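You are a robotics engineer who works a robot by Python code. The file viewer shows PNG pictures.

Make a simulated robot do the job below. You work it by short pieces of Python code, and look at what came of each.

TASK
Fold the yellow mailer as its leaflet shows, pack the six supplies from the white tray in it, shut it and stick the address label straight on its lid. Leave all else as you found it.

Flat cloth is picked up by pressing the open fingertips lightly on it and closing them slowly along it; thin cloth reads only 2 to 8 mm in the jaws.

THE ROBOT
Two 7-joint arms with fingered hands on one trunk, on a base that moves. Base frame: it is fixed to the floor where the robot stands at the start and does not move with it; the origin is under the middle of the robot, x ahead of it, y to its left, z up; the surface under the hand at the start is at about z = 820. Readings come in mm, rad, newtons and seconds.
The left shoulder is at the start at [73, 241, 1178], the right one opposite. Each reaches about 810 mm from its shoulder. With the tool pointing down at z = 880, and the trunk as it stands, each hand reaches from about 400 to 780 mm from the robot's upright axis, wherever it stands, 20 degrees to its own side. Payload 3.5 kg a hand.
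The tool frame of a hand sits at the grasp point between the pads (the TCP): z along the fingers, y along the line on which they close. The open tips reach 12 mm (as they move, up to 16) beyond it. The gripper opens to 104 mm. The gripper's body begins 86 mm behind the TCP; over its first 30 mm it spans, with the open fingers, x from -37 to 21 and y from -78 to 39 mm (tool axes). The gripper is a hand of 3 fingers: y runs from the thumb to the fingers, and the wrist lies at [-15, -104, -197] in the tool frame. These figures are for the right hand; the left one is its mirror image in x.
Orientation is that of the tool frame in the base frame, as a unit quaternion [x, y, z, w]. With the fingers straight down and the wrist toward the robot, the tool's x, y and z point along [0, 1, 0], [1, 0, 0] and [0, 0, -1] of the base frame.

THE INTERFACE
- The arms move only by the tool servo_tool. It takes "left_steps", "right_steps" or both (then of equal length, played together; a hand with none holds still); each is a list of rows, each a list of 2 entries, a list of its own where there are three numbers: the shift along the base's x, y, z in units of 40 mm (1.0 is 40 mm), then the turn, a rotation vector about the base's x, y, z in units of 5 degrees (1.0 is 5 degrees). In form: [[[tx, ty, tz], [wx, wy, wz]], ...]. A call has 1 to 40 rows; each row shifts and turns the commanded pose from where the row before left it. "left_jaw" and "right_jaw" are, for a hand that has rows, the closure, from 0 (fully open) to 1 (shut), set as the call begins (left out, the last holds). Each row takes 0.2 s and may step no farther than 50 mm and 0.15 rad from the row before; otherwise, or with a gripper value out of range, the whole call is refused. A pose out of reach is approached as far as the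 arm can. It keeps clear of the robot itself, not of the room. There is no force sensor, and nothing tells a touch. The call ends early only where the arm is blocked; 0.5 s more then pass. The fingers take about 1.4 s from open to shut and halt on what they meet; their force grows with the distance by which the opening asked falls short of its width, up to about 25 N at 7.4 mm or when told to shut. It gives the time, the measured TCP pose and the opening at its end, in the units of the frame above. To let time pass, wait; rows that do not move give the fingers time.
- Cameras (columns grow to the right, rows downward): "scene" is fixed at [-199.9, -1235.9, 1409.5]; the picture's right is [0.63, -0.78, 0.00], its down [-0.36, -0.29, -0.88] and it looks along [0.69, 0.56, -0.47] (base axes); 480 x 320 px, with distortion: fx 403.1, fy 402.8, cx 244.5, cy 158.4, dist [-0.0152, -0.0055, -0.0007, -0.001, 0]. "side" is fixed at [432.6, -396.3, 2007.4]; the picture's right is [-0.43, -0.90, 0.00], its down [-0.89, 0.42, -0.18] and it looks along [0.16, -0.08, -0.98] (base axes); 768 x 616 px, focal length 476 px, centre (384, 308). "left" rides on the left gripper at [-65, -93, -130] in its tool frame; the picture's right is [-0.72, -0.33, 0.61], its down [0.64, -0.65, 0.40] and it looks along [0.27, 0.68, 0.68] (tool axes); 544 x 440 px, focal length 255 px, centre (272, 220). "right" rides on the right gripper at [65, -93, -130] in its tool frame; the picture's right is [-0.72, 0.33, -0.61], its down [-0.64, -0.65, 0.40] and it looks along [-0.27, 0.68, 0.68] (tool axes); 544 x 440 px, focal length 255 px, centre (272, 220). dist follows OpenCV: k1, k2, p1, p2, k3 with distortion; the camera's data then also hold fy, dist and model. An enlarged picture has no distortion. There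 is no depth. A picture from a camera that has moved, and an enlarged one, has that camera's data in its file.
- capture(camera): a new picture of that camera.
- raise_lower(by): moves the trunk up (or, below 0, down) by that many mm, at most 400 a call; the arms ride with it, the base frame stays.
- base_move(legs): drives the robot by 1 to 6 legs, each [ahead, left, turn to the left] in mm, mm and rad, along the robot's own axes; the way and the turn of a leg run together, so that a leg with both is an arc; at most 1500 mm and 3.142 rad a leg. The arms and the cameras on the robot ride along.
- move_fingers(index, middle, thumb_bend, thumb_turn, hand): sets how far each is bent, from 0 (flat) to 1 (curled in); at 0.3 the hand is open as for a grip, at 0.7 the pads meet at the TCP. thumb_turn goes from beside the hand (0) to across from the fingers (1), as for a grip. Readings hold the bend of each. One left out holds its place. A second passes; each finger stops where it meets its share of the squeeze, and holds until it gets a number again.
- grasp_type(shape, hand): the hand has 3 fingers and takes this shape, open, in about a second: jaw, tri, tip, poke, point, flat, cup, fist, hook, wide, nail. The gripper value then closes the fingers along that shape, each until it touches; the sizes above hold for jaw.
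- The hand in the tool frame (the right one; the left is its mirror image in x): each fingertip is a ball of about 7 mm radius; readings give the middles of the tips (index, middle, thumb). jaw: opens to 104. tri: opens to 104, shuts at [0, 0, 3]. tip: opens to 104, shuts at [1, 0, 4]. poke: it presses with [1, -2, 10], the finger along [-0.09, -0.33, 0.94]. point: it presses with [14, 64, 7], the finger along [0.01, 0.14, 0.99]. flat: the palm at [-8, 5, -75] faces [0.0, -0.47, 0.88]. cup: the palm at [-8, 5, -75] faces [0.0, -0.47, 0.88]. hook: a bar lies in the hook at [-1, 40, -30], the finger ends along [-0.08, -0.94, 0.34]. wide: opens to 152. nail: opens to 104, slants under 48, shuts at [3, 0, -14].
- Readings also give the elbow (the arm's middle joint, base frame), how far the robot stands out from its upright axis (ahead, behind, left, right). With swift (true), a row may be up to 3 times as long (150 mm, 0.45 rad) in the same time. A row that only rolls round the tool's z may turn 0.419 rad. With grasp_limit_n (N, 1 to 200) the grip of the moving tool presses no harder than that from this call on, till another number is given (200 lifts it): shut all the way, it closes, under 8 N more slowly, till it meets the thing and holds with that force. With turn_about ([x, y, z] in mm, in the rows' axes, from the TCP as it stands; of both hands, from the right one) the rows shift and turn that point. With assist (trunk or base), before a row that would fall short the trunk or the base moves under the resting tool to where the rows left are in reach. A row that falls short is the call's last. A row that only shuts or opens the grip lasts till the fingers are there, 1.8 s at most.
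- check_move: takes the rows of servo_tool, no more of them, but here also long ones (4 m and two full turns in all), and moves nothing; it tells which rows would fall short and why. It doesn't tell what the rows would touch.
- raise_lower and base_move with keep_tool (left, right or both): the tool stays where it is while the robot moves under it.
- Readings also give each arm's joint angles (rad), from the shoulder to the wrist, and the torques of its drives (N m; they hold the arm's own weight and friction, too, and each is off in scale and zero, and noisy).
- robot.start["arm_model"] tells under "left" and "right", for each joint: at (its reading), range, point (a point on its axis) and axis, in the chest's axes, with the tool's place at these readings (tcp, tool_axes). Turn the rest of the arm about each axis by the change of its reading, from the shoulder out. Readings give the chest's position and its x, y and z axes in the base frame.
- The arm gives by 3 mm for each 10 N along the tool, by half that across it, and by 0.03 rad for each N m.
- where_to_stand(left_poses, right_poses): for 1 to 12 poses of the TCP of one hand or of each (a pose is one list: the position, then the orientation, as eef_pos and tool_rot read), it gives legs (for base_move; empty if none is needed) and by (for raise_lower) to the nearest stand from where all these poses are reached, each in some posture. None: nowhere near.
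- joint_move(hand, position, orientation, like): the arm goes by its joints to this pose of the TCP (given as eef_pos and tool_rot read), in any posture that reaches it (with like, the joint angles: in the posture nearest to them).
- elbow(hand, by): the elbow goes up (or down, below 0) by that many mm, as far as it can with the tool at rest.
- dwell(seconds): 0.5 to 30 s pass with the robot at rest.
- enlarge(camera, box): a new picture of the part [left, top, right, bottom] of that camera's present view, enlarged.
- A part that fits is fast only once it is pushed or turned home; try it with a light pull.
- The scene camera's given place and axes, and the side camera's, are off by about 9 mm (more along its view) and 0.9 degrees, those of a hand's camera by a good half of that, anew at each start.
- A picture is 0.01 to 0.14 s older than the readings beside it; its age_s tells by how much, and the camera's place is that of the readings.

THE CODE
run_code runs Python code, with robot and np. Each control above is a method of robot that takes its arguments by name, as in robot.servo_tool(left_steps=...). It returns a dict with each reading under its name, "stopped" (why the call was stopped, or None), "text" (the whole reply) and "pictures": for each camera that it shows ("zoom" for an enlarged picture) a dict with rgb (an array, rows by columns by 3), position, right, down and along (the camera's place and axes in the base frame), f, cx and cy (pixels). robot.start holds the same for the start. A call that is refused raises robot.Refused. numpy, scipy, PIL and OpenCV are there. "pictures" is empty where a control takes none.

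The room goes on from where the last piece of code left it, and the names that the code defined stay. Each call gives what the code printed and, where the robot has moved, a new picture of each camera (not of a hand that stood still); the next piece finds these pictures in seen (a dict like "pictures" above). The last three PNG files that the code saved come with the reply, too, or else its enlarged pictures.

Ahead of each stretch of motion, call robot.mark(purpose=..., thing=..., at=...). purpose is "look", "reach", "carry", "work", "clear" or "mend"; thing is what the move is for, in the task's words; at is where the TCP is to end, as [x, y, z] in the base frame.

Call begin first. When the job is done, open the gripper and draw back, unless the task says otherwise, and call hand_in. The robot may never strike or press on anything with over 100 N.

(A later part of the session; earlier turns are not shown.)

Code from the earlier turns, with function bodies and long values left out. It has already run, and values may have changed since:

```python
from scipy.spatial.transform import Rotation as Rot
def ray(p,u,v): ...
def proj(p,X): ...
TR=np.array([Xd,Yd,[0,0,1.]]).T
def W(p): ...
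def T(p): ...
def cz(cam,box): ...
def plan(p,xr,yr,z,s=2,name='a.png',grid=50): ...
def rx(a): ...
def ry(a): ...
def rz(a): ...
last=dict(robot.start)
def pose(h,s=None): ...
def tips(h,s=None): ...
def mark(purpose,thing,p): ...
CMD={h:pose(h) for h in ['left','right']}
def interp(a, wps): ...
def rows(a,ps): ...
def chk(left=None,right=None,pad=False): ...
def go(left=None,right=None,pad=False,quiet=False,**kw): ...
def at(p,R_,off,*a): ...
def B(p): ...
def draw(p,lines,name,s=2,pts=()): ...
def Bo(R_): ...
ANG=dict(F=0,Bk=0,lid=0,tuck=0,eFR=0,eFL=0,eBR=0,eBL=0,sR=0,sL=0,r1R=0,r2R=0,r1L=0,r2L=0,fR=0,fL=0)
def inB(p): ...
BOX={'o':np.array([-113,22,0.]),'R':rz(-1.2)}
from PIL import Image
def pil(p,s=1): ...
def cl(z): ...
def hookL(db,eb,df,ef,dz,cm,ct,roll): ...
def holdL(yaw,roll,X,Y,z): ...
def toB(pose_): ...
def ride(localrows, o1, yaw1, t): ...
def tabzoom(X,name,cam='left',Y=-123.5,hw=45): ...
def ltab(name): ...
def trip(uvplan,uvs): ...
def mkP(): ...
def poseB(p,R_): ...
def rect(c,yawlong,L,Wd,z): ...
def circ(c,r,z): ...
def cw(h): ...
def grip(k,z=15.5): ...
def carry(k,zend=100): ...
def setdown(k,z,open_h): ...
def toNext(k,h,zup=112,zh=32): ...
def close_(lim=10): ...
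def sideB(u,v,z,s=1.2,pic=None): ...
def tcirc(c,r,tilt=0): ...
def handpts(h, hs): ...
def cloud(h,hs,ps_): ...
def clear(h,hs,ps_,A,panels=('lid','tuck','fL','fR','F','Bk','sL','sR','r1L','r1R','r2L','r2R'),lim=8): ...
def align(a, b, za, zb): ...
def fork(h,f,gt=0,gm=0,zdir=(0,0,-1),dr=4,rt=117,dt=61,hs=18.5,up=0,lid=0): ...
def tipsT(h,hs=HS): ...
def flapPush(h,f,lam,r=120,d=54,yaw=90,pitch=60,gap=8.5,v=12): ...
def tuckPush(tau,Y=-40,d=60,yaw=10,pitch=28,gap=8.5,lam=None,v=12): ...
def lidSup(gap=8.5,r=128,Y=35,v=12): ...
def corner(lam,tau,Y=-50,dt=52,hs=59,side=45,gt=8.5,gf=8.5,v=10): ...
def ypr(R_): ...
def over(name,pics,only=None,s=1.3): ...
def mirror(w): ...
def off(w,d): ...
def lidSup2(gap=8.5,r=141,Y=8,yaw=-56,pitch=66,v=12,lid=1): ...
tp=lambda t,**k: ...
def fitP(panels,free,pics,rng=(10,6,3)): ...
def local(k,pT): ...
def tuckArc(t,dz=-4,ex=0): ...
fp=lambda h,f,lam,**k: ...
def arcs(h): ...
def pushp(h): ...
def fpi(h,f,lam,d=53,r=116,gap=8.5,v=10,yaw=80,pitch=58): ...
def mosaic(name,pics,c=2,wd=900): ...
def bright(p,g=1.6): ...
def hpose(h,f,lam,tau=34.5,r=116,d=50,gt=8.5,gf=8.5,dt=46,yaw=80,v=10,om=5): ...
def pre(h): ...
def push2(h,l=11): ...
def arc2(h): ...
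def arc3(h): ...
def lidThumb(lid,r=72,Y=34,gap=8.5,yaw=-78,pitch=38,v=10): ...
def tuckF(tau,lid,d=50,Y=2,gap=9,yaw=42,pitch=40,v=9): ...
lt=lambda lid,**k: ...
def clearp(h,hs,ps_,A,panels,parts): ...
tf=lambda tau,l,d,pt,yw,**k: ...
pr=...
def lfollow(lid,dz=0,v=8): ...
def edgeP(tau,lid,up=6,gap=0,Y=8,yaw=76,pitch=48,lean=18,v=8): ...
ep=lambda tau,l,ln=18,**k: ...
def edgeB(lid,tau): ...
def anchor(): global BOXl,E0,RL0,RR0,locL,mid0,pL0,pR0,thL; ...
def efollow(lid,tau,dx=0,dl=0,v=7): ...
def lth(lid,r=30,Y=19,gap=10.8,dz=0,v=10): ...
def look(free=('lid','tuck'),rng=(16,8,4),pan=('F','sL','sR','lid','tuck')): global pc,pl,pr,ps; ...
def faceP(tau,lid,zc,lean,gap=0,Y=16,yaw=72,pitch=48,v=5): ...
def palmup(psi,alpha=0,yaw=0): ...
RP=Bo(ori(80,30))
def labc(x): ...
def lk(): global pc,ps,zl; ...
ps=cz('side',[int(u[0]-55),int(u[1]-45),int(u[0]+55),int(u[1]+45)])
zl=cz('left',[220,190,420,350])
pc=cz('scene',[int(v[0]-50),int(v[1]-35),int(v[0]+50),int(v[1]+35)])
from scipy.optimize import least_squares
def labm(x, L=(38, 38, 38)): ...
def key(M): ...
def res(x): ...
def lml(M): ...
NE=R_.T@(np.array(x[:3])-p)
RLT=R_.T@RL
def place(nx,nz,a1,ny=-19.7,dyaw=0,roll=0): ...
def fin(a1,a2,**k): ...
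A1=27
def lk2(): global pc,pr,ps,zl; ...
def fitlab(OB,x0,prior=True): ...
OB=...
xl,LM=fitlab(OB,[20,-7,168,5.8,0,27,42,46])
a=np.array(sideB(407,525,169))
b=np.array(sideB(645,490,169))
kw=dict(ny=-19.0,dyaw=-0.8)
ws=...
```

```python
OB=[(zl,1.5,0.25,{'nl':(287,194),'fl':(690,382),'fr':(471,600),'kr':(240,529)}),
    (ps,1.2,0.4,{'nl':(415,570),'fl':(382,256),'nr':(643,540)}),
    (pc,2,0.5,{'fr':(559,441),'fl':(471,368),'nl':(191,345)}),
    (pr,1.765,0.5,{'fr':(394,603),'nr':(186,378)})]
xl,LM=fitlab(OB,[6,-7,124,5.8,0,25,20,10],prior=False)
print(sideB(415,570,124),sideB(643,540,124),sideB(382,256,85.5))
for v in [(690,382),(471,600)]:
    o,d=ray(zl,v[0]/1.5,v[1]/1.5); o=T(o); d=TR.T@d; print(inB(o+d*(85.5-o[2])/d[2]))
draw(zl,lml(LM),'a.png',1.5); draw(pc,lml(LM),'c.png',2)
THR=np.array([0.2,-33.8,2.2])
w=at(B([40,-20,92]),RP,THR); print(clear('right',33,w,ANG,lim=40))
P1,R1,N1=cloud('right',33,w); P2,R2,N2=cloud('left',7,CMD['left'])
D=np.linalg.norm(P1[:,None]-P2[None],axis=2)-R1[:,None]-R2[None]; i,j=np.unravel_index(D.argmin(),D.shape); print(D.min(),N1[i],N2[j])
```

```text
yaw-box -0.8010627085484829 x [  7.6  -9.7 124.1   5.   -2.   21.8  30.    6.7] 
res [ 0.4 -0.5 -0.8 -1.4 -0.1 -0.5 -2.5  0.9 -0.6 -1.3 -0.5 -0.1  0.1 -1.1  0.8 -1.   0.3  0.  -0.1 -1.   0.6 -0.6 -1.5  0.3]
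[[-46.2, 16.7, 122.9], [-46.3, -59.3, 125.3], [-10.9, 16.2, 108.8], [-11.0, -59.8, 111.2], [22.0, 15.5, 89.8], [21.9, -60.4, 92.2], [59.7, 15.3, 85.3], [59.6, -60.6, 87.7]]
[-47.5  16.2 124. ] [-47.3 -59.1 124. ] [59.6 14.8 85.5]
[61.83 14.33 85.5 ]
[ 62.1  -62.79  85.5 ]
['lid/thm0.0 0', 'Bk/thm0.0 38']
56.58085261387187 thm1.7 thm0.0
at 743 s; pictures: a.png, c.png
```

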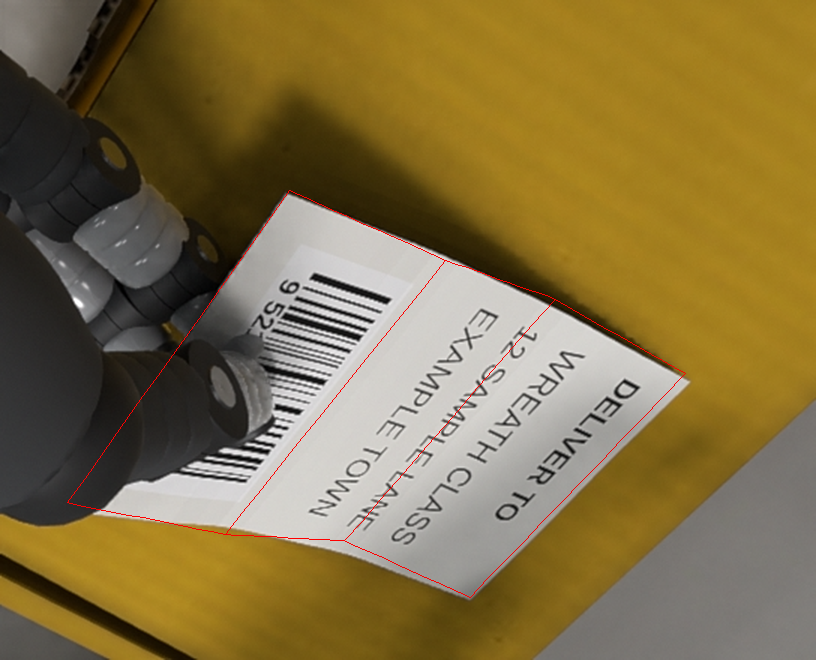

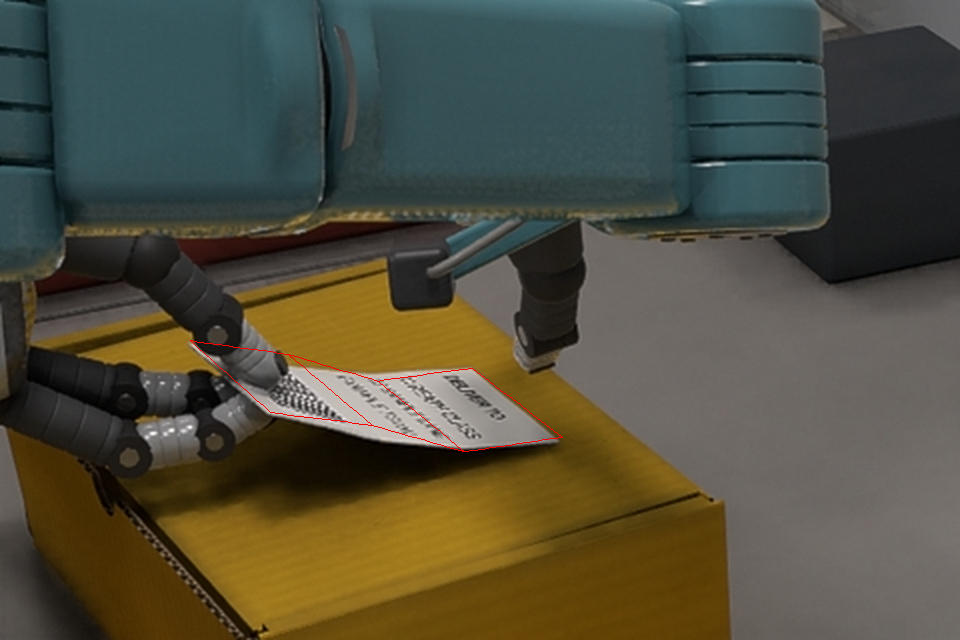

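```python
def thumb(x,y,z,*a): return at(B([x,y,z]),RP,THR,*a)
lw=place(-47.0,125.0,A1,ny=-16.3,dyaw=-0.3)
rw=[thumb(48,-30,122,24),thumb(47,-21,104,12),thumb(47,-21,90,5)]
mark('work','address label',rw[-1][0])
go(left=[lw+(1.6,)],right=rw,pad=True)
print(inB(tips('right')[2]),last['right_joint torques'])
lk2()
```

```text
left tcp [ 11.26  -5.72 120.4 ] err [-0.38 -1.35  0.51] rot [ 0.08 -0.45 -0.17] w 0.2 elbow [-94.43 282.2  279.7 ] 
   tips [[14.2, 0.9, 113.7], [11.1, -16.8, 115.6], [17.0, -4.7, 124.9]] q [1.461, 0.159, -1.45, 1.833, -2.183, 1.658, 1.522]
right tcp [102.57  26.87 113.2 ] err [-0.07 -1.27  4.39] rot [-0.32 -0.11  0.32] w 50.3 elbow [-128.77 -285.71  327.6 ] 
   tips [[99.3, 57.8, 126.7], [115.5, 56.3, 125.5], [100.2, 0.9, 95.1]] q [1.676, 0.305, -1.981, 0.99, -0.016, 0.841, 1.417]
[ 46.86 -20.13  95.12] [9.39, -1.96, 1.98, -0.24, -0.22, -0.32, -0.11]
at 745 s; pictures: scene, right, left, side, a.png, b.png, c.png
```

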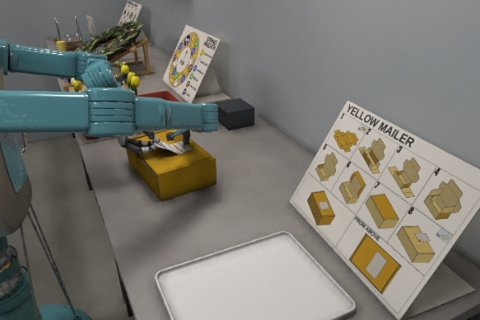

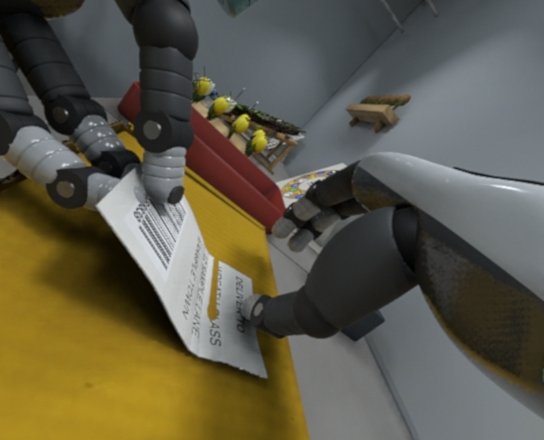

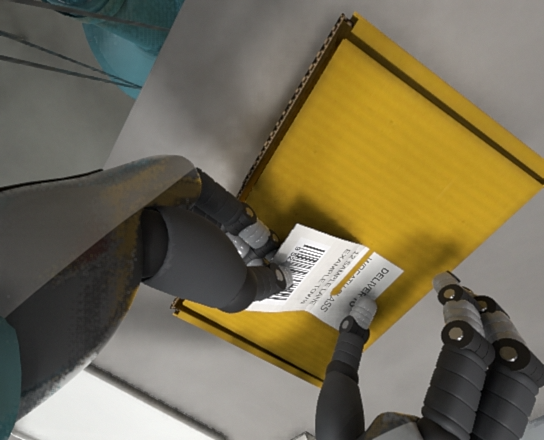

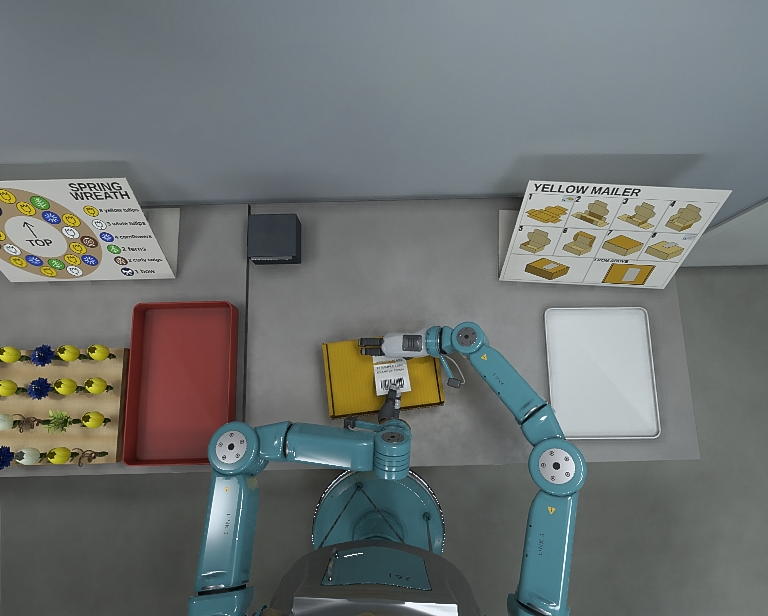

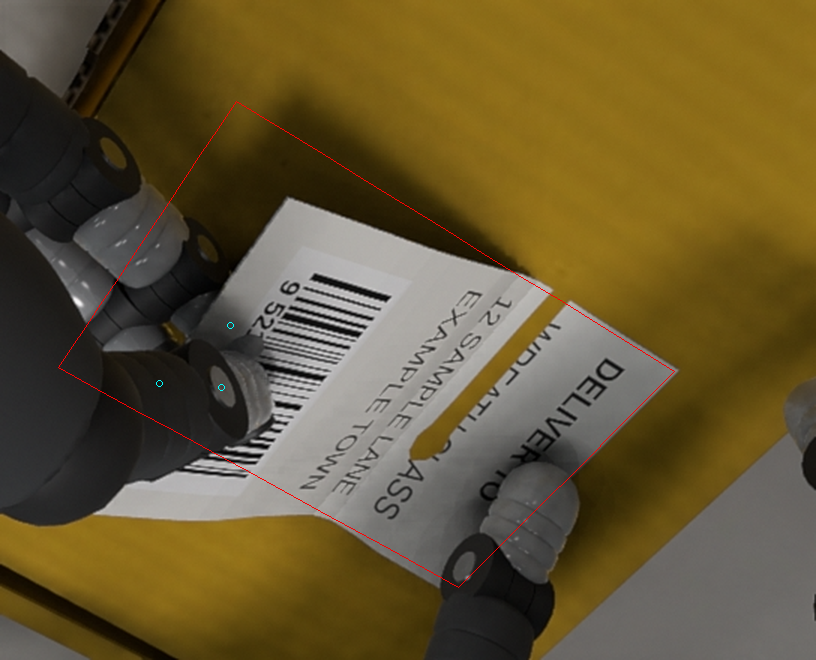

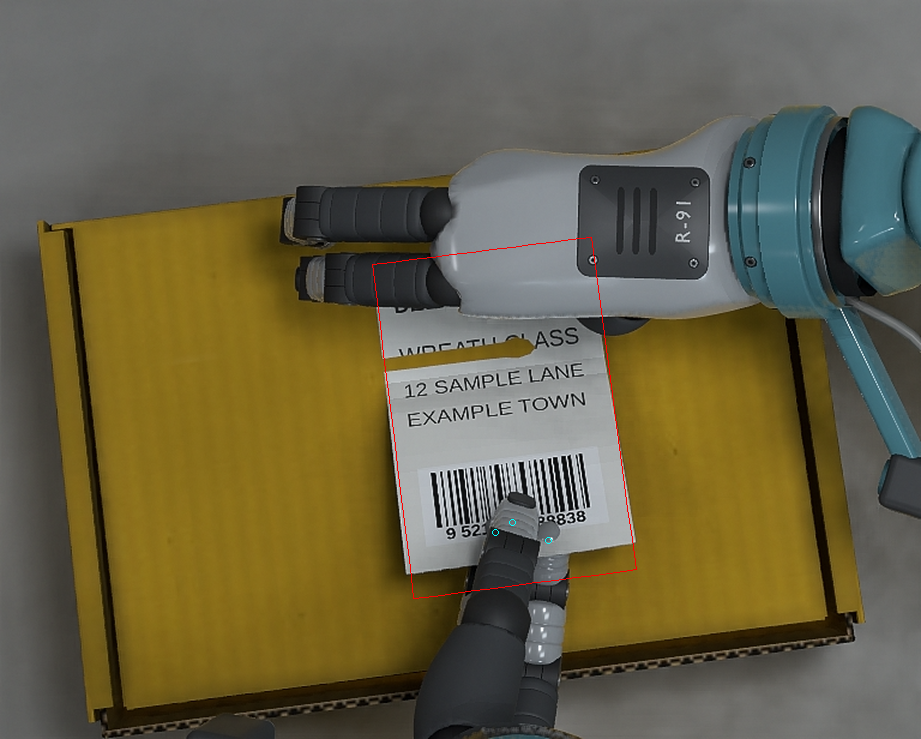

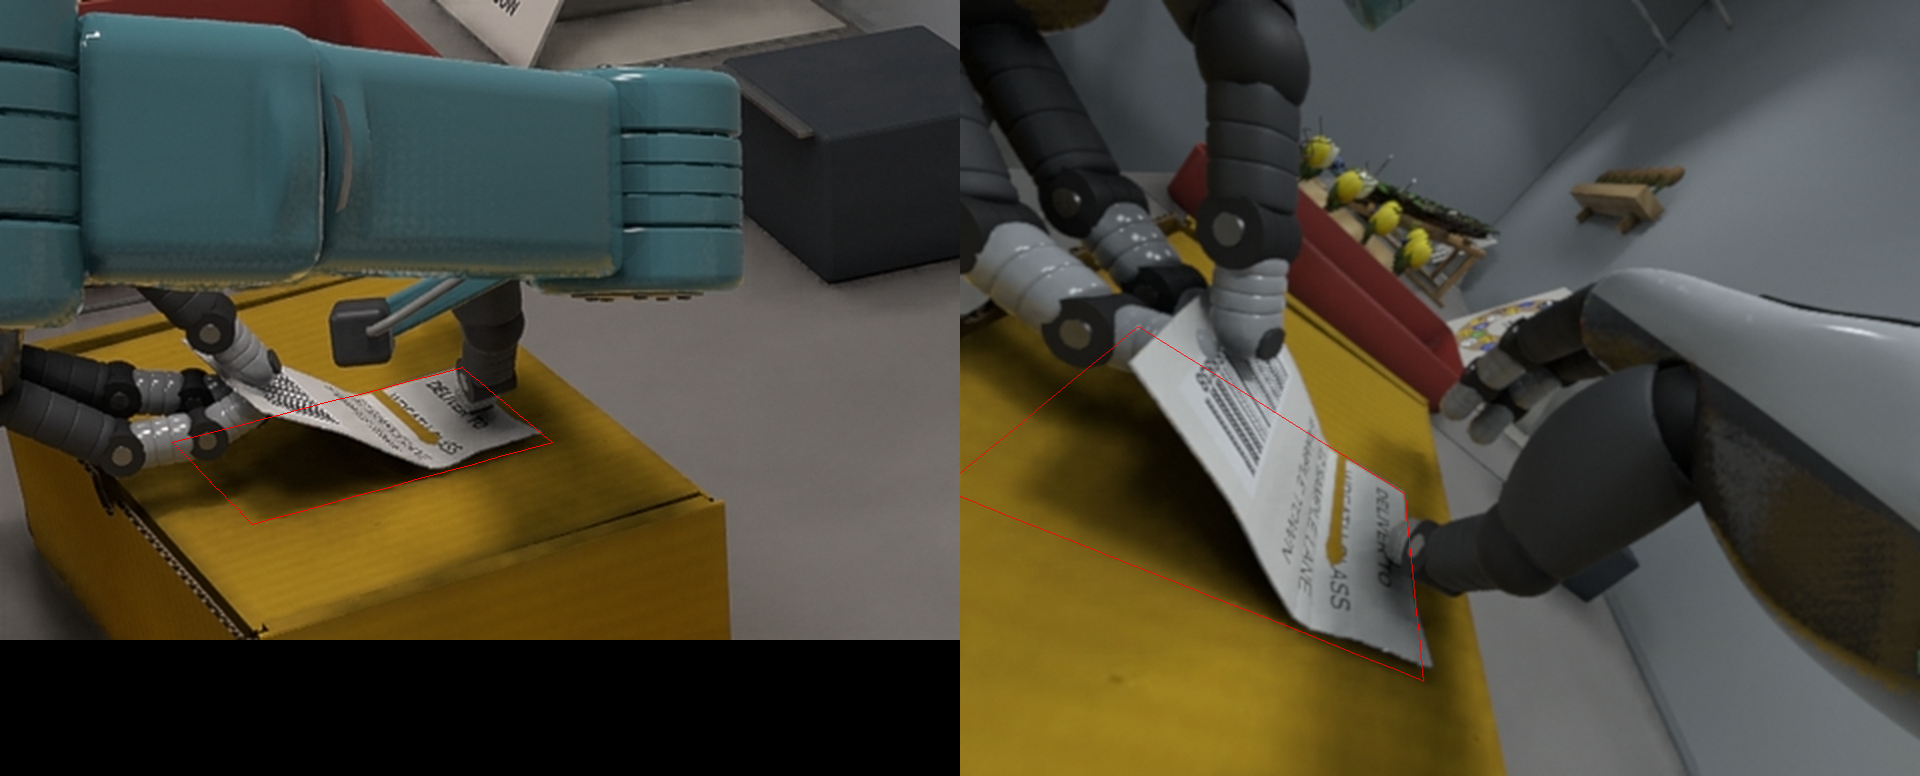

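```python
p,R_=CMD['left']
d=Bo(np.eye(3))
lws=[(p+[0,0,2.5],R_),(p+[0,0,3],R_),(p+d@[-14,0,6],R_,8),(p+d@[-42,8,14],R_,15),(p+d@[-45,90,50],palmup(15,22,0),30)]
rw=[thumb(47,-21,86.5,2)]
print([clear('left',13,w,ANG,lim=15) for w in lws])
if chk(left=lws,right=rw,pad=True):
    mark('clear','address label',lws[-1][0])
    go(left=lws,right=rw,pad=True,left_jaw=0.86)
    print(inB(tips('right')[2]),last['right_joint torques'])
    lk2()
```

```text
[['lid/idx1.0 10', 'tuck/idx1.7 14', 'F/idx2.0 12'], ['lid/idx1.0 10', 'tuck/idx1.7 14', 'F/idx2.0 12'], ['lid/idx1.0 13', 'F/idx1.5 14'], [], []]
10 rows: every row is in reach
left tcp [-39.72  79.4  169.2 ] err [ 2.51 -1.23 -0.69] rot [ 0.02 -0.3   0.2 ] w 14.8 elbow [-103.21  382.3   307.6 ] 
   tips [[-39.4, 84.4, 153.7], [-44.5, 67.7, 155.5], [-32.9, 78.6, 183.4]] q [1.534, 0.499, -1.471, 2.403, -2.244, 1.677, 1.677]
right tcp [103.01  29.27 112.7 ] err [0.37 1.13 7.39] rot [-0.2 -0.2  0.3] w 53.8 elbow [-126.55 -279.75  326.7 ] 
   tips [[99.8, 60.1, 126.3], [115.9, 58.7, 125.1], [101.3, 1.7, 95.1]] q [1.669, 0.295, -1.977, 0.974, -0.014, 0.846, 1.412]
[ 48.08 -19.46  95.14] [6.56, 1.41, -0.96, -0.71, -1.39, -0.08, -0.18]
at 749 s; pictures: scene, right, left, side, a.png, b.png, c.png
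```

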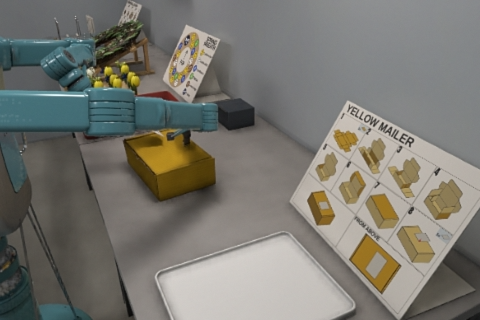

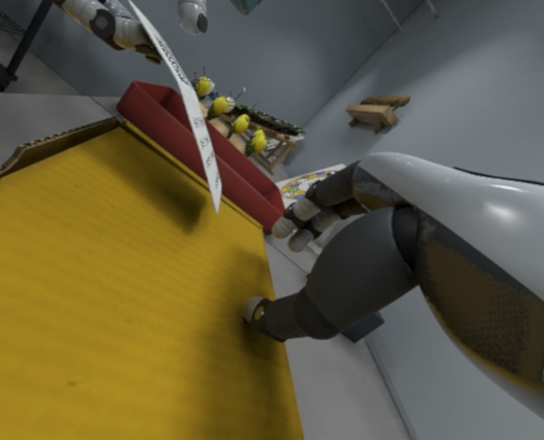

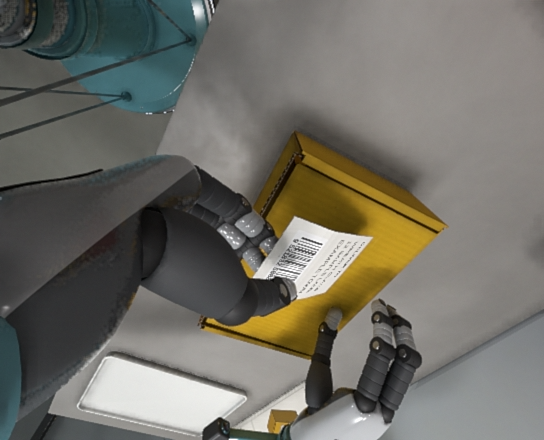

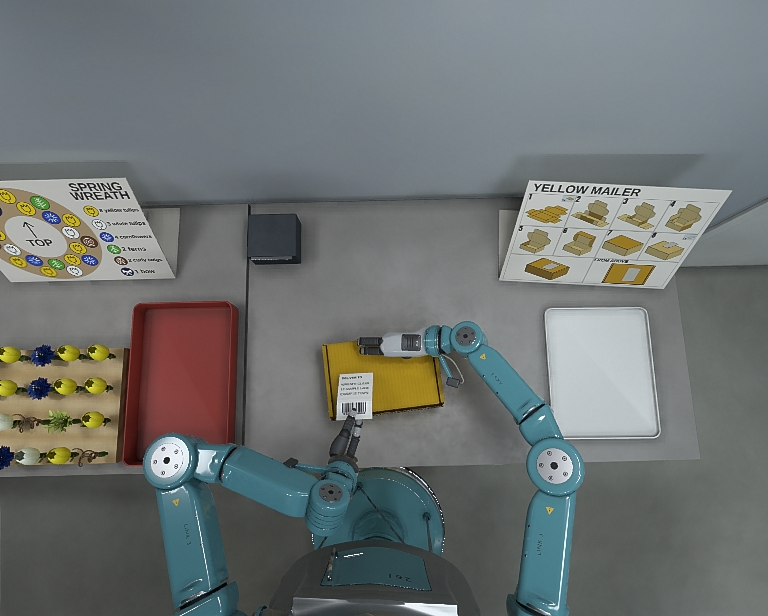

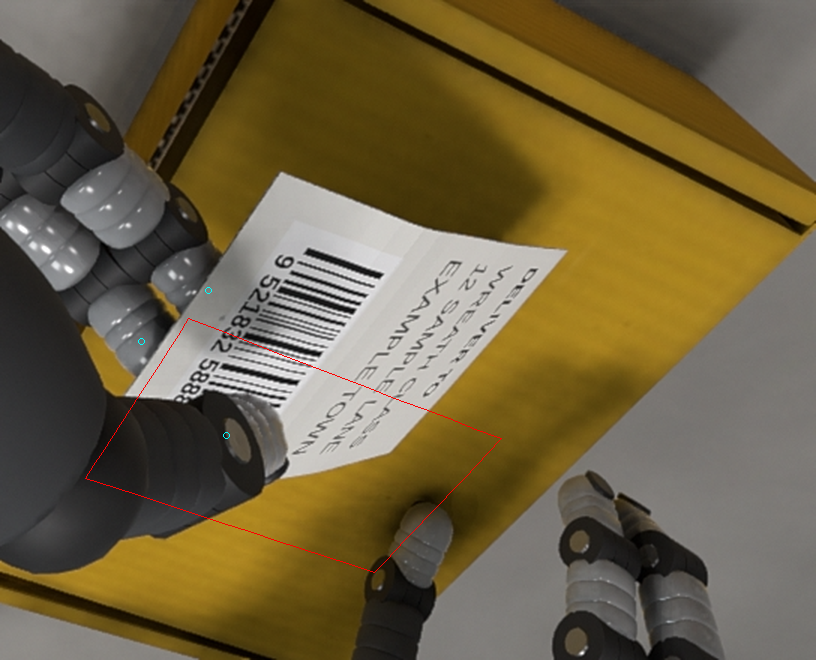

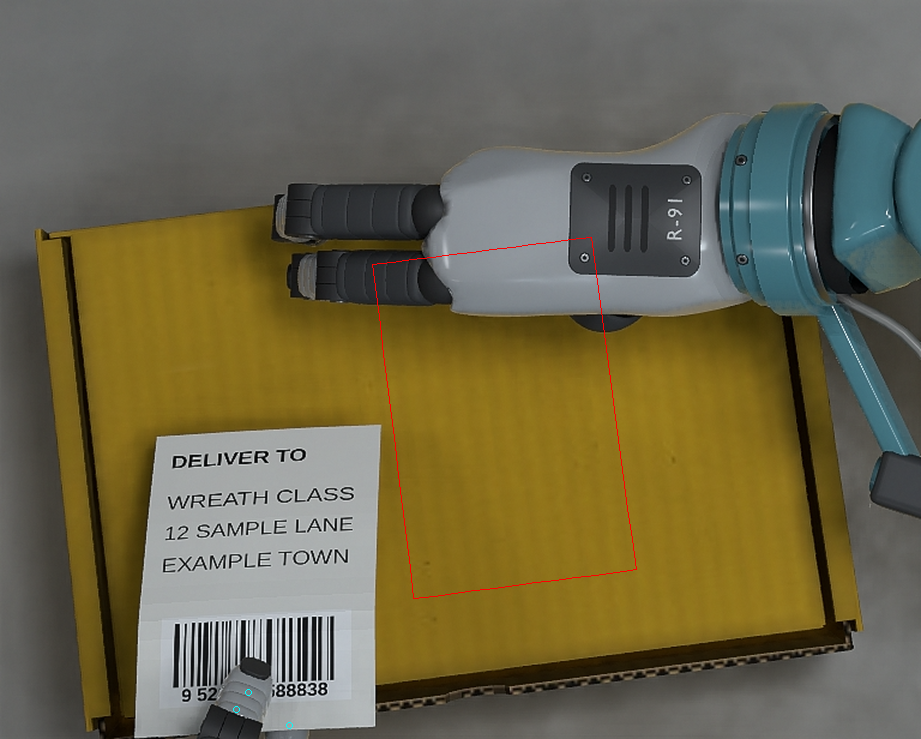

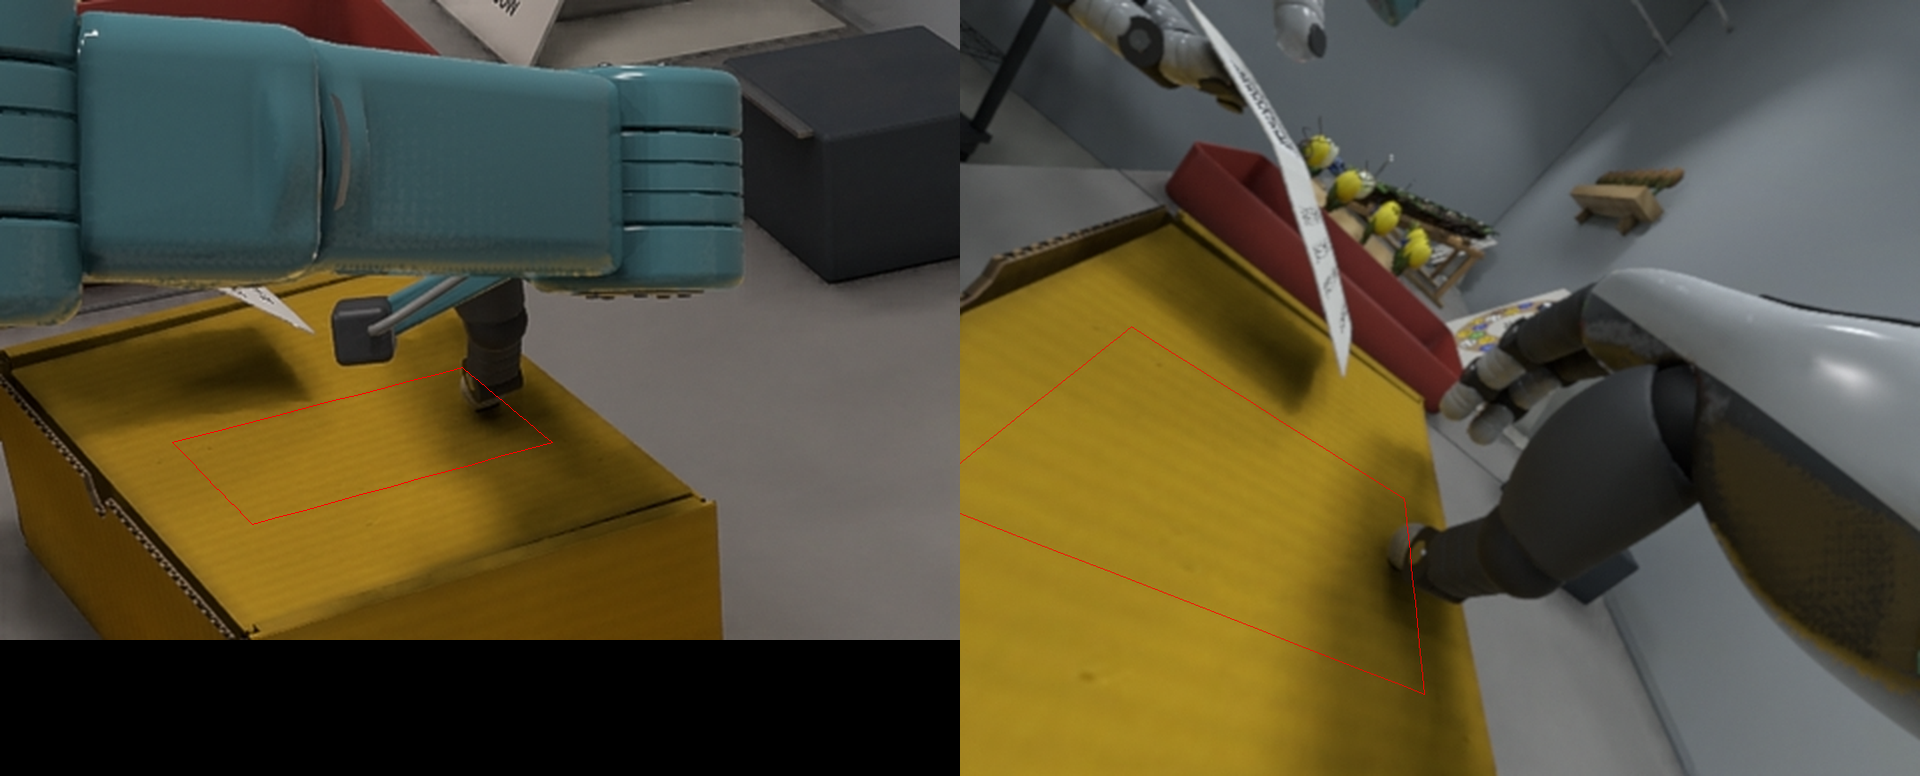

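```python
z1=cz('right',[70,0,250,145]); z2=cz('left',[225,200,335,320]); z3=cz('side',[325,360,395,440])
mosaic('a.png',[bright(z1) if False else z1,z2,z3],c=2)
print(last['left_fingertips'],last['left_bend'],last['left_width'],last['time_s'])
print(last['text'])
```

```text
[[-6.4, 14.3, 4.6], [11.1, 14.5, 3.6], [0.5, -15.7, 1.3]] [0.64, 0.64, 0.63, 1.0] 14.8 748.3
time_s: 748.3
left_eef_pos: [420.7, -316.0, 989.0]
left_tool_rot: [-0.383, 0.729, -0.526, 0.211]
left_width: 14.8
left_shape: jaw
left_bend: [0.64, 0.64, 0.63, 1.0]
left_fingertips: [[-6.4, 14.3, 4.6], [11.1, 14.5, 3.6], [0.5, -15.7, 1.3]]
left_joint angles: [1.534, 0.499, -1.471, 2.403, -2.244, 1.677, 1.677]
left_joint torques: [7.81, -0.26, 3.37, 1.07, -0.57, 0.02, 0.07]
left_elbow: [488.8, -14.1, 1127.4]
right_eef_pos: [529.7, -420.9, 932.5]
right_tool_rot: [0.237, 0.937, 0.249, 0.065]
right_width: 53.8
right_shape: wide
right_bend: [0.5, 0.5, 0.48, 1.0]
right_fingertips: [[5.3, 33.3, 3.4], [-10.9, 32.4, 4.3], [-0.1, -32.7, 1.5]]
right_joint angles: [1.669, 0.295, -1.977, 0.974, -0.014, 0.846, 1.412]
right_joint torques: [6.56, 1.41, -0.96, -0.71, -1.39, -0.08, -0.18]
right_elbow: [192.5, -606.6, 1146.5]
left joints allow a turn about the tool's z of: [1.222, -0.873]
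right joints allow a turn about the tool's z of: [3.491, -0.349]
trunk travel left (down, up): [-272.0, 482.0]
robot x, y, heading: [9.2, -164.2, -0.498]
stands out: [639.0, 240.0, 422.0, 379.0]
chest position: [57.1, -188.1, 1178.3]
chest axes: [[0.8694, -0.4708, -0.1497], [0.4762, 0.8794, -0.0003], [0.1318, -0.071, 0.9887]]
at 749 s; pictures: a.png
```

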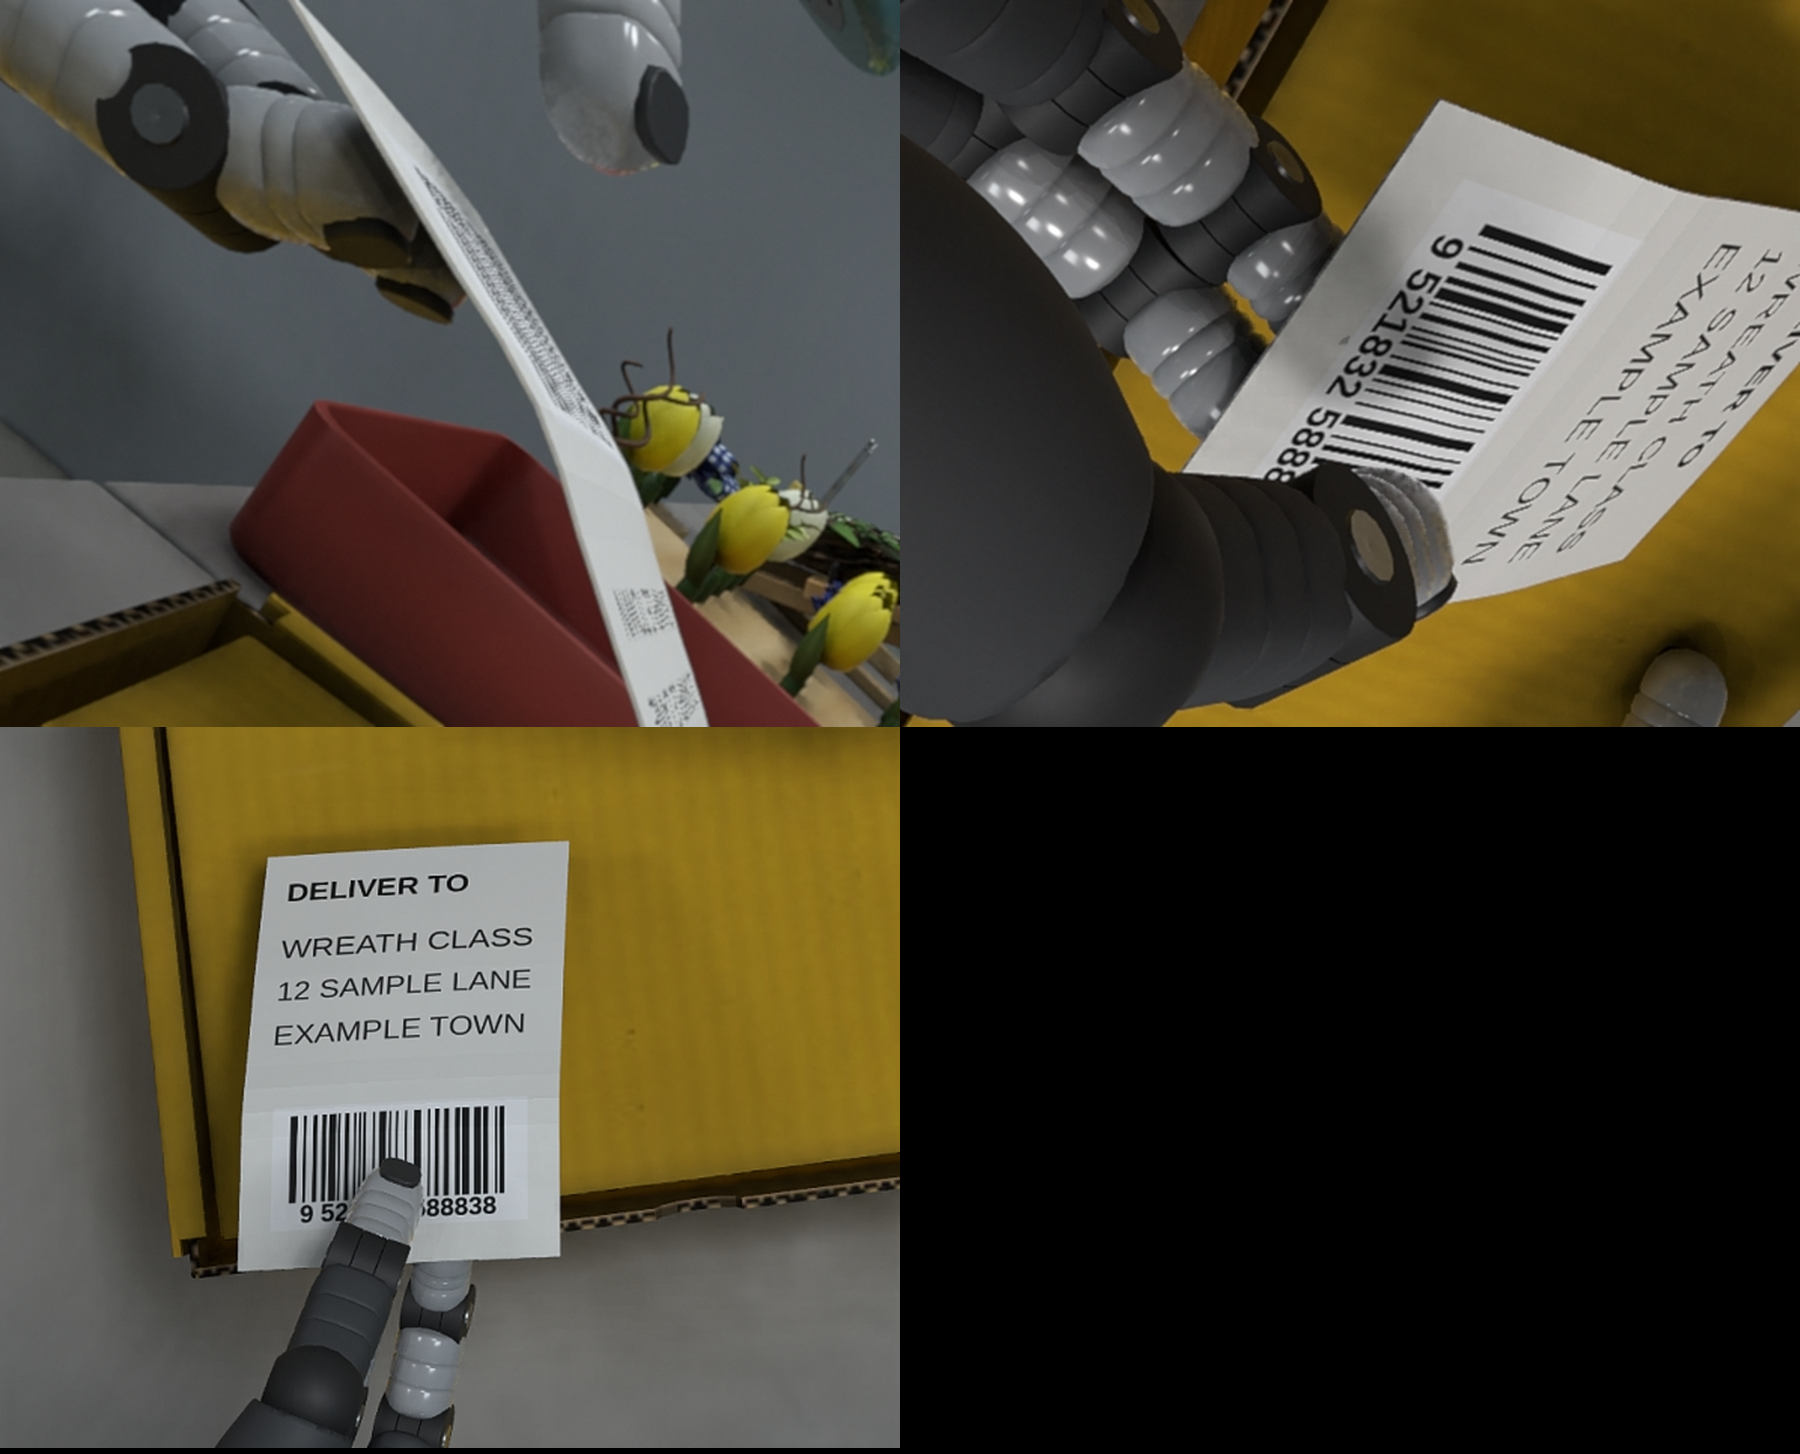

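```python
zs=cz('side',[320,355,400,435]); zl=cz('left',[235,200,395,330]); zr=cz('right',[90,0,290,230]); zc=cz('scene',[125,110,185,150])
def sv(p,name,s=2,g=0):
    im=pil(p); im=im.resize((int(im.width*s),int(im.height*s)),Image.LANCZOS); im.save(name); print(name,im.size)
sv(zs,'a.png',1.5); sv(zl,'b.png',2); sv(zr,'c.png',2)
```

```text
a.png (1152, 924)
b.png (1088, 880)
c.png (1088, 880)
at 749 s; pictures: a.png, b.png, c.png
```

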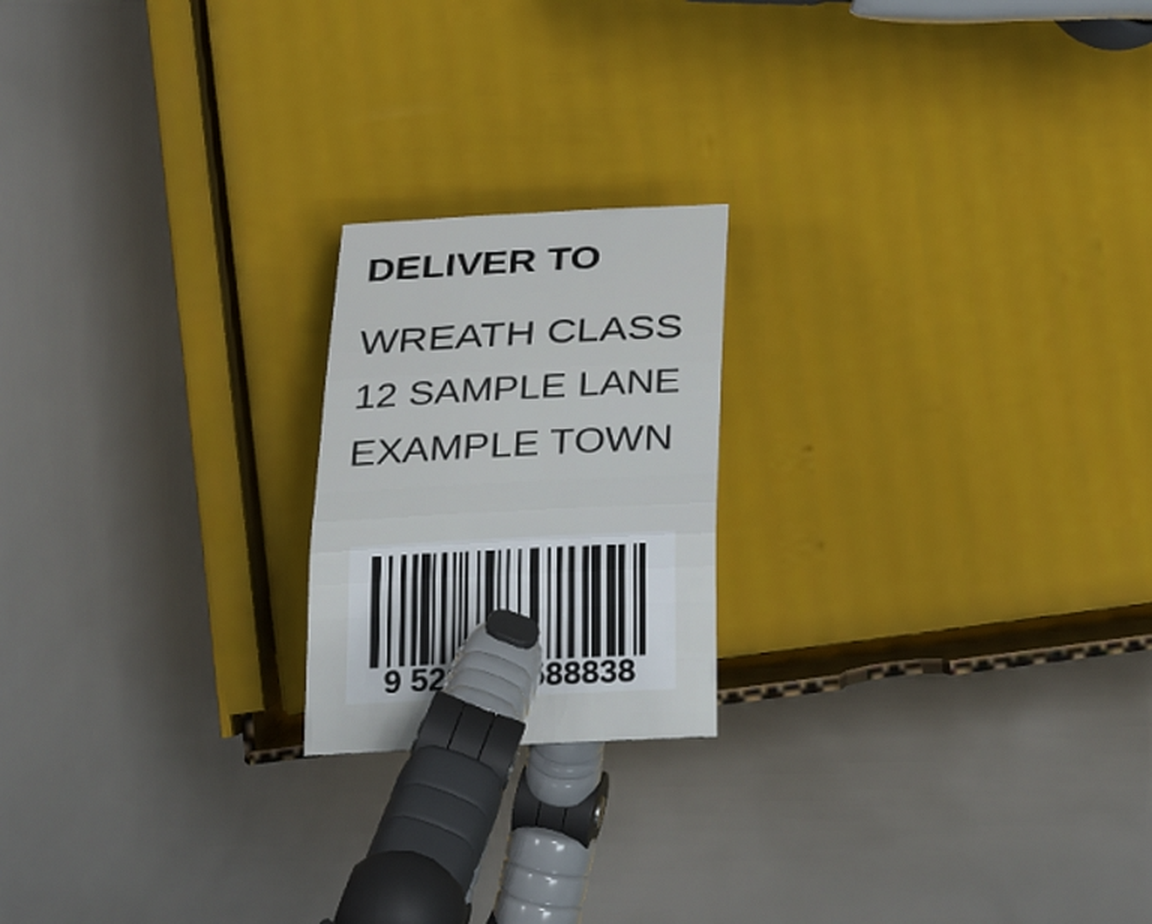

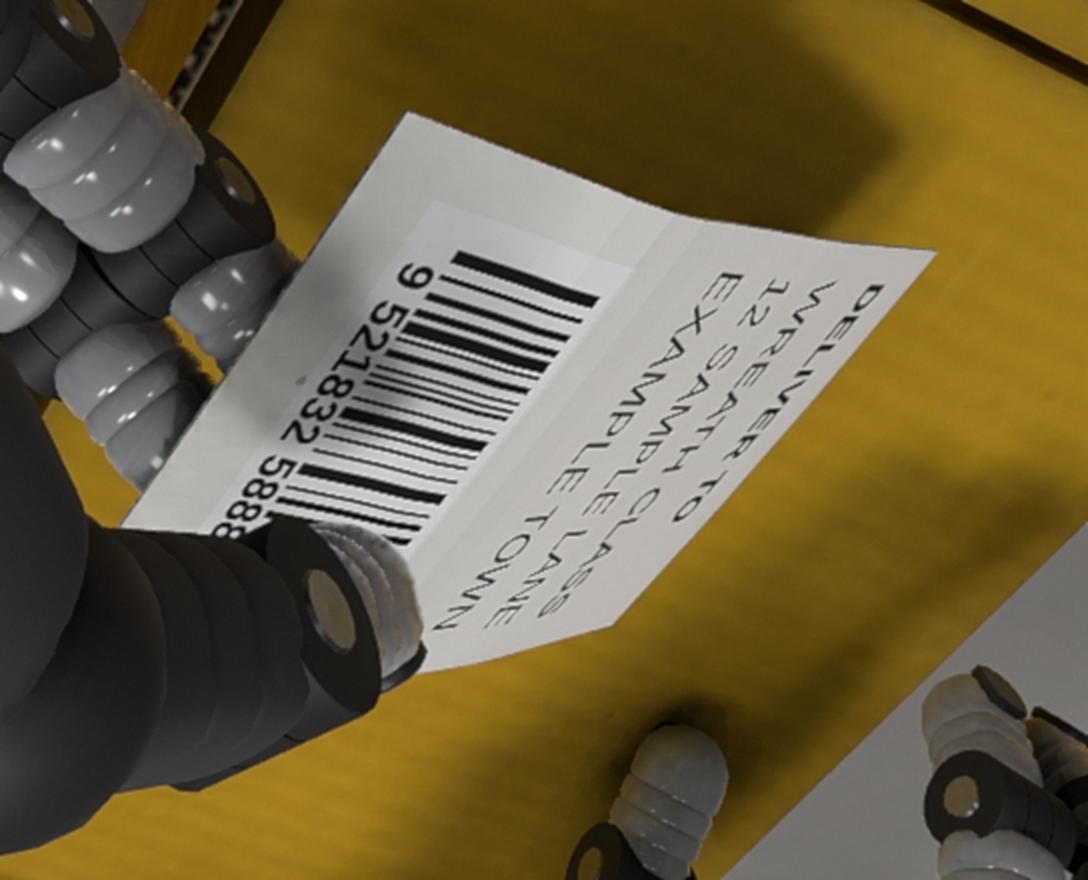

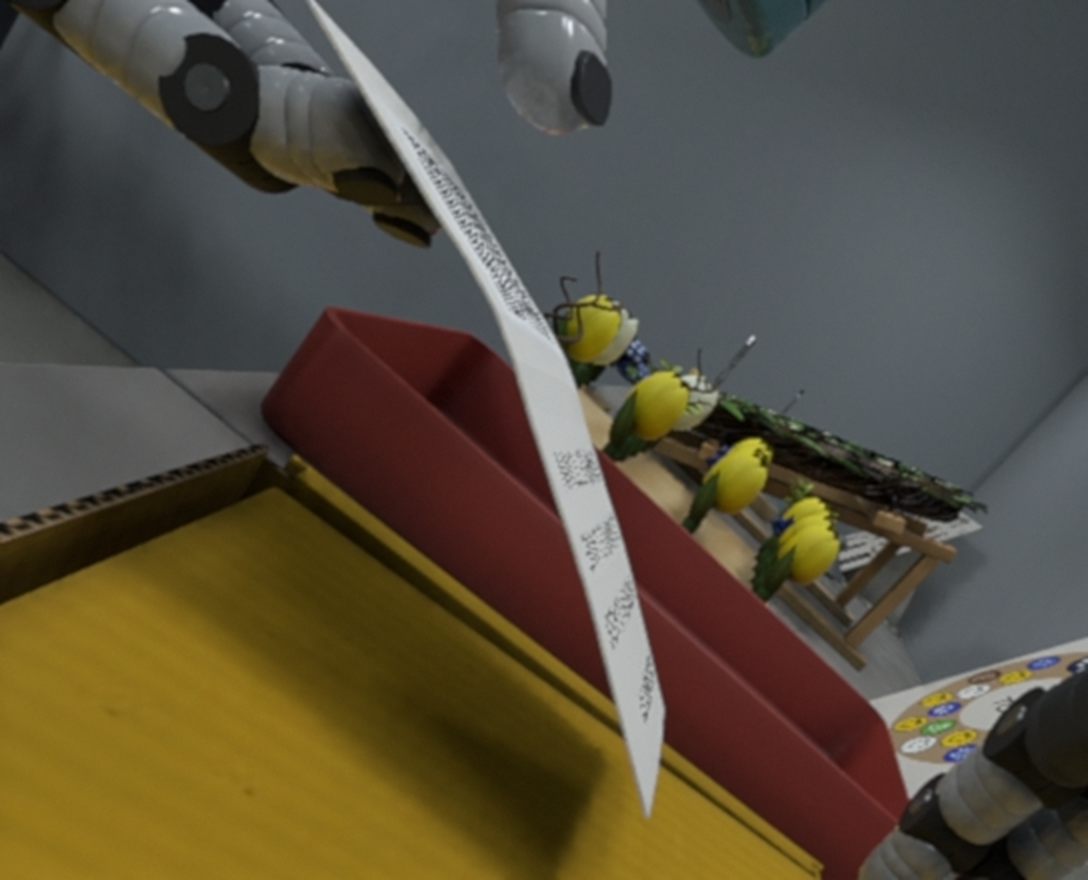

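```python
OB=[(zl,2,0.16,{'nl':(407,111),'fl':(937,251),'fr':(613,625),'kl':(660,211)}),
    (zs,1.5,0.28,{'nl':(305,756),'nr':(717,737),'fl':(343,225),'fr':(728,204)}),
    (zr,2,0.25,{'fr':(647,820),'fl':(664,712),'kr':(498,320),'kl':(563,350)})]
def fitlab2(OB,x0,sg=1.5):
    n=len(OB)
    def res(x):
        K=key(labm(x)); r=[]
        for i,(pic,sc,wt,ob) in enumerate(OB):
            for k,v in ob.items(): r+=list((proj(pic,W(K[k]))-np.array(v)/sc)*wt+x[8+2*i:10+2*i])
        return list(np.array(r)/0.3)+list(x[8:]/sg)+[(x[7]-x[6]-3)*0.1]
    s=least_squares(res,list(x0)+[0]*(2*n)); M=labm(s.x); C=np.linalg.inv(s.jac.T@s.jac)
    print('x',s.x.round(1),'\nsd',np.sqrt(np.diag(C))[:8].round(2),'\nres',np.round(s.fun*0.3,1)); print(inB(M.reshape(-1,3)).round(1).tolist()); return s.x[:8],M
xl,LM=fitlab2(OB,[-45,80,165,0,0,25,42,46])
xl1,_=fitlab(OB,[-45,80,165,0,0,25,42,46])
RL=rz(xl[3])@ry(xl[5])@rx(xl[4]); print('tips in tab frame',((tips('left')-xl[:3])@RL).round(1))
p,R_=pose('left'); print('RLT',(R_.T@RL).round(3), 'change',np.degrees(Rot.from_matrix(RLT.T@(R_.T@RL)).as_rotvec()))
print('old tips in tab frame',((np.array([[-6.6,3.4,3.4],[11.3,3.6,4.1],[-0.5,-8.4,3.6]])-NE)@RLT).round(1))
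for n,uv in {'FL':(85,731),'FR':(861,630),'BL':(36,229),'lidFR':(821,625),'lidBL':(71,237)}.items(): print(n,sideB(*uv,85.5))
```

```text
x [-45.7  79.6 161.1  -0.2  -5.7  18.7  34.   35.6   0.2   1.6   1.4   1.8   0.4  -1. ] 
sd [0.63 0.78 1.14 0.14 0.28 1.   4.95 4.89] 
res [-0.1  0.1 -0.4 -0.  -0.1 -0.2  0.6  0.   0.   0.2  0.1 -0.2 -0.1  0.1 -0.1 -0.2  0.3  0.2 -0.  -0.6 -0.4 -0.6  0.2  1.   0.   0.3  0.3  0.4  0.1 -0.2 -0. ]
[[-87.5, 110.6, 157.6], [-93.0, 35.1, 164.7], [-51.7, 106.8, 145.4], [-57.2, 31.4, 152.5], [-20.5, 102.6, 124.2], [-26.0, 27.1, 131.3], [10.2, 98.2, 102.1], [4.7, 22.8, 109.2]]
yaw-box -6.014246252169568 x [-46.5  78.3 162.8  -0.2  -5.2  17.8  33.3  36.8] 
res [-1.2 -0.1 -0.9 -0.5 -0.9 -0.9 -0.  -0.  -0.3 -0.8  0.  -0.8 -0.5 -1.  -0.3 -1.  -0.   0.2 -0.  -0.6 -0.7 -1.8  0.3  0.5  0.1]
[[-88.4, 109.5, 159.5], [-94.2, 34.0, 166.1], [-52.4, 105.7, 147.9], [-58.2, 30.2, 154.5], [-20.9, 101.4, 127.1], [-26.7, 25.9, 133.7], [9.3, 97.1, 104.3], [3.5, 21.6, 110.9]]
tips in tab frame [[  8.4   5.3  -4.5]
 [  3.  -11.3  -6.1]
 [  5.   -3.4  25. ]]
RLT [[-0.25 -0.96 -0.08]
 [-0.05  0.1  -0.99]
 [ 0.97 -0.25 -0.07]] change [-0.1   1.29  1.15]
old tips in tab frame [[ 11.6   5.8  -5.4]
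 [  8.1 -11.6  -7. ]
 [ 11.3  -1.2   5.9]]
FL [-86.4 133.4  85.5]
FR [ -86.3 -130.3   85.5]
BL [ 83.9 132.3  85.5]
lidFR [ -83.  -117.1   85.5]
lidBL [ 79.6 120.6  85.5]
at 749 s; pictures: none, as the robot has not moved
```

```python
BOX['o']=B([-2.6,1.5,0]); print(BOX['o'])
xm=(xl+xl1)/2; RL=rz(xm[3])@ry(xm[5])@rx(xm[4]); p,R_=pose('left')
NE=R_.T@(np.array(xm[:3])-p); RLT=R_.T@RL; print(NE,xm)
def hinge(hx,hz,a1,**k):
    return place(hx-38*np.cos(np.radians(a1)),hz+38*np.sin(np.radians(a1)),a1,**k)
def gap(wl,wr,hl=15,hr=33):
    P1,R1,N1=cloud('right',hr,wr); P2,R2,N2=cloud('left',hl,wl)
    D=np.linalg.norm(P1[:,None]-P2[None],axis=2)-R1[:,None]-R2[None]; i,j=np.unravel_index(D.argmin(),D.shape); return round(D.min()),N1[i],N2[j]
for a1 in (42,48,54,60):
    w=hinge(-19,86,a1)
    print(a1,inB(w[0]).round(1),clear('left',15,w,ANG,lim=30),[gap(w,thumb(x_,y_,95)) for x_,y_ in ((0,-20),(8,-20),(8,5),(8,-45))])
    r=robot.check_move(left_steps=rows(CMD['left'],interp(CMD['left'],[w])))
    print('   ',r['text'].split('\n')[0][:300])
```

```text
[48.76 17.43  0.  ]
[ 1.26  9.09 -3.03] [-46.1   78.94 161.96  -0.2   -5.47  18.26  33.65  36.18]
Traceback (most recent call last):
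  File "code22", line 8, in frames
    M['F']=hinge([-84,0,h],[0,1,0],A['F']);M['Bk']=hinge([84,0,h],[0,-1,0],A['Bk'])
           ~~~~~^^^^^^^^^^^^^^^^^^^^^^^^^^
  File "code277", line 5, in hinge
    return place(hx-38*np.cos(np.radians(a1)),hz+38*np.sin(np.radians(a1)),a1,**k)
  File "code264", line 9, in place
    return at(B([nx,ny,nz]),Rt,NE)
              ~^^^^^^^^^^^^
  File "code14", line 5, in B
    def B(p): return BOX['o']+BOX['R']@np.array(p,float)
                                       ~~~~~~~~^^^^^^^^^
ValueError: setting an array element with a sequence. The requested array has an inhomogeneous shape after 1 dimensions. The detected shape was (3,) + inhomogeneous part.
at 749 s; pictures: none, as the robot has not moved
```

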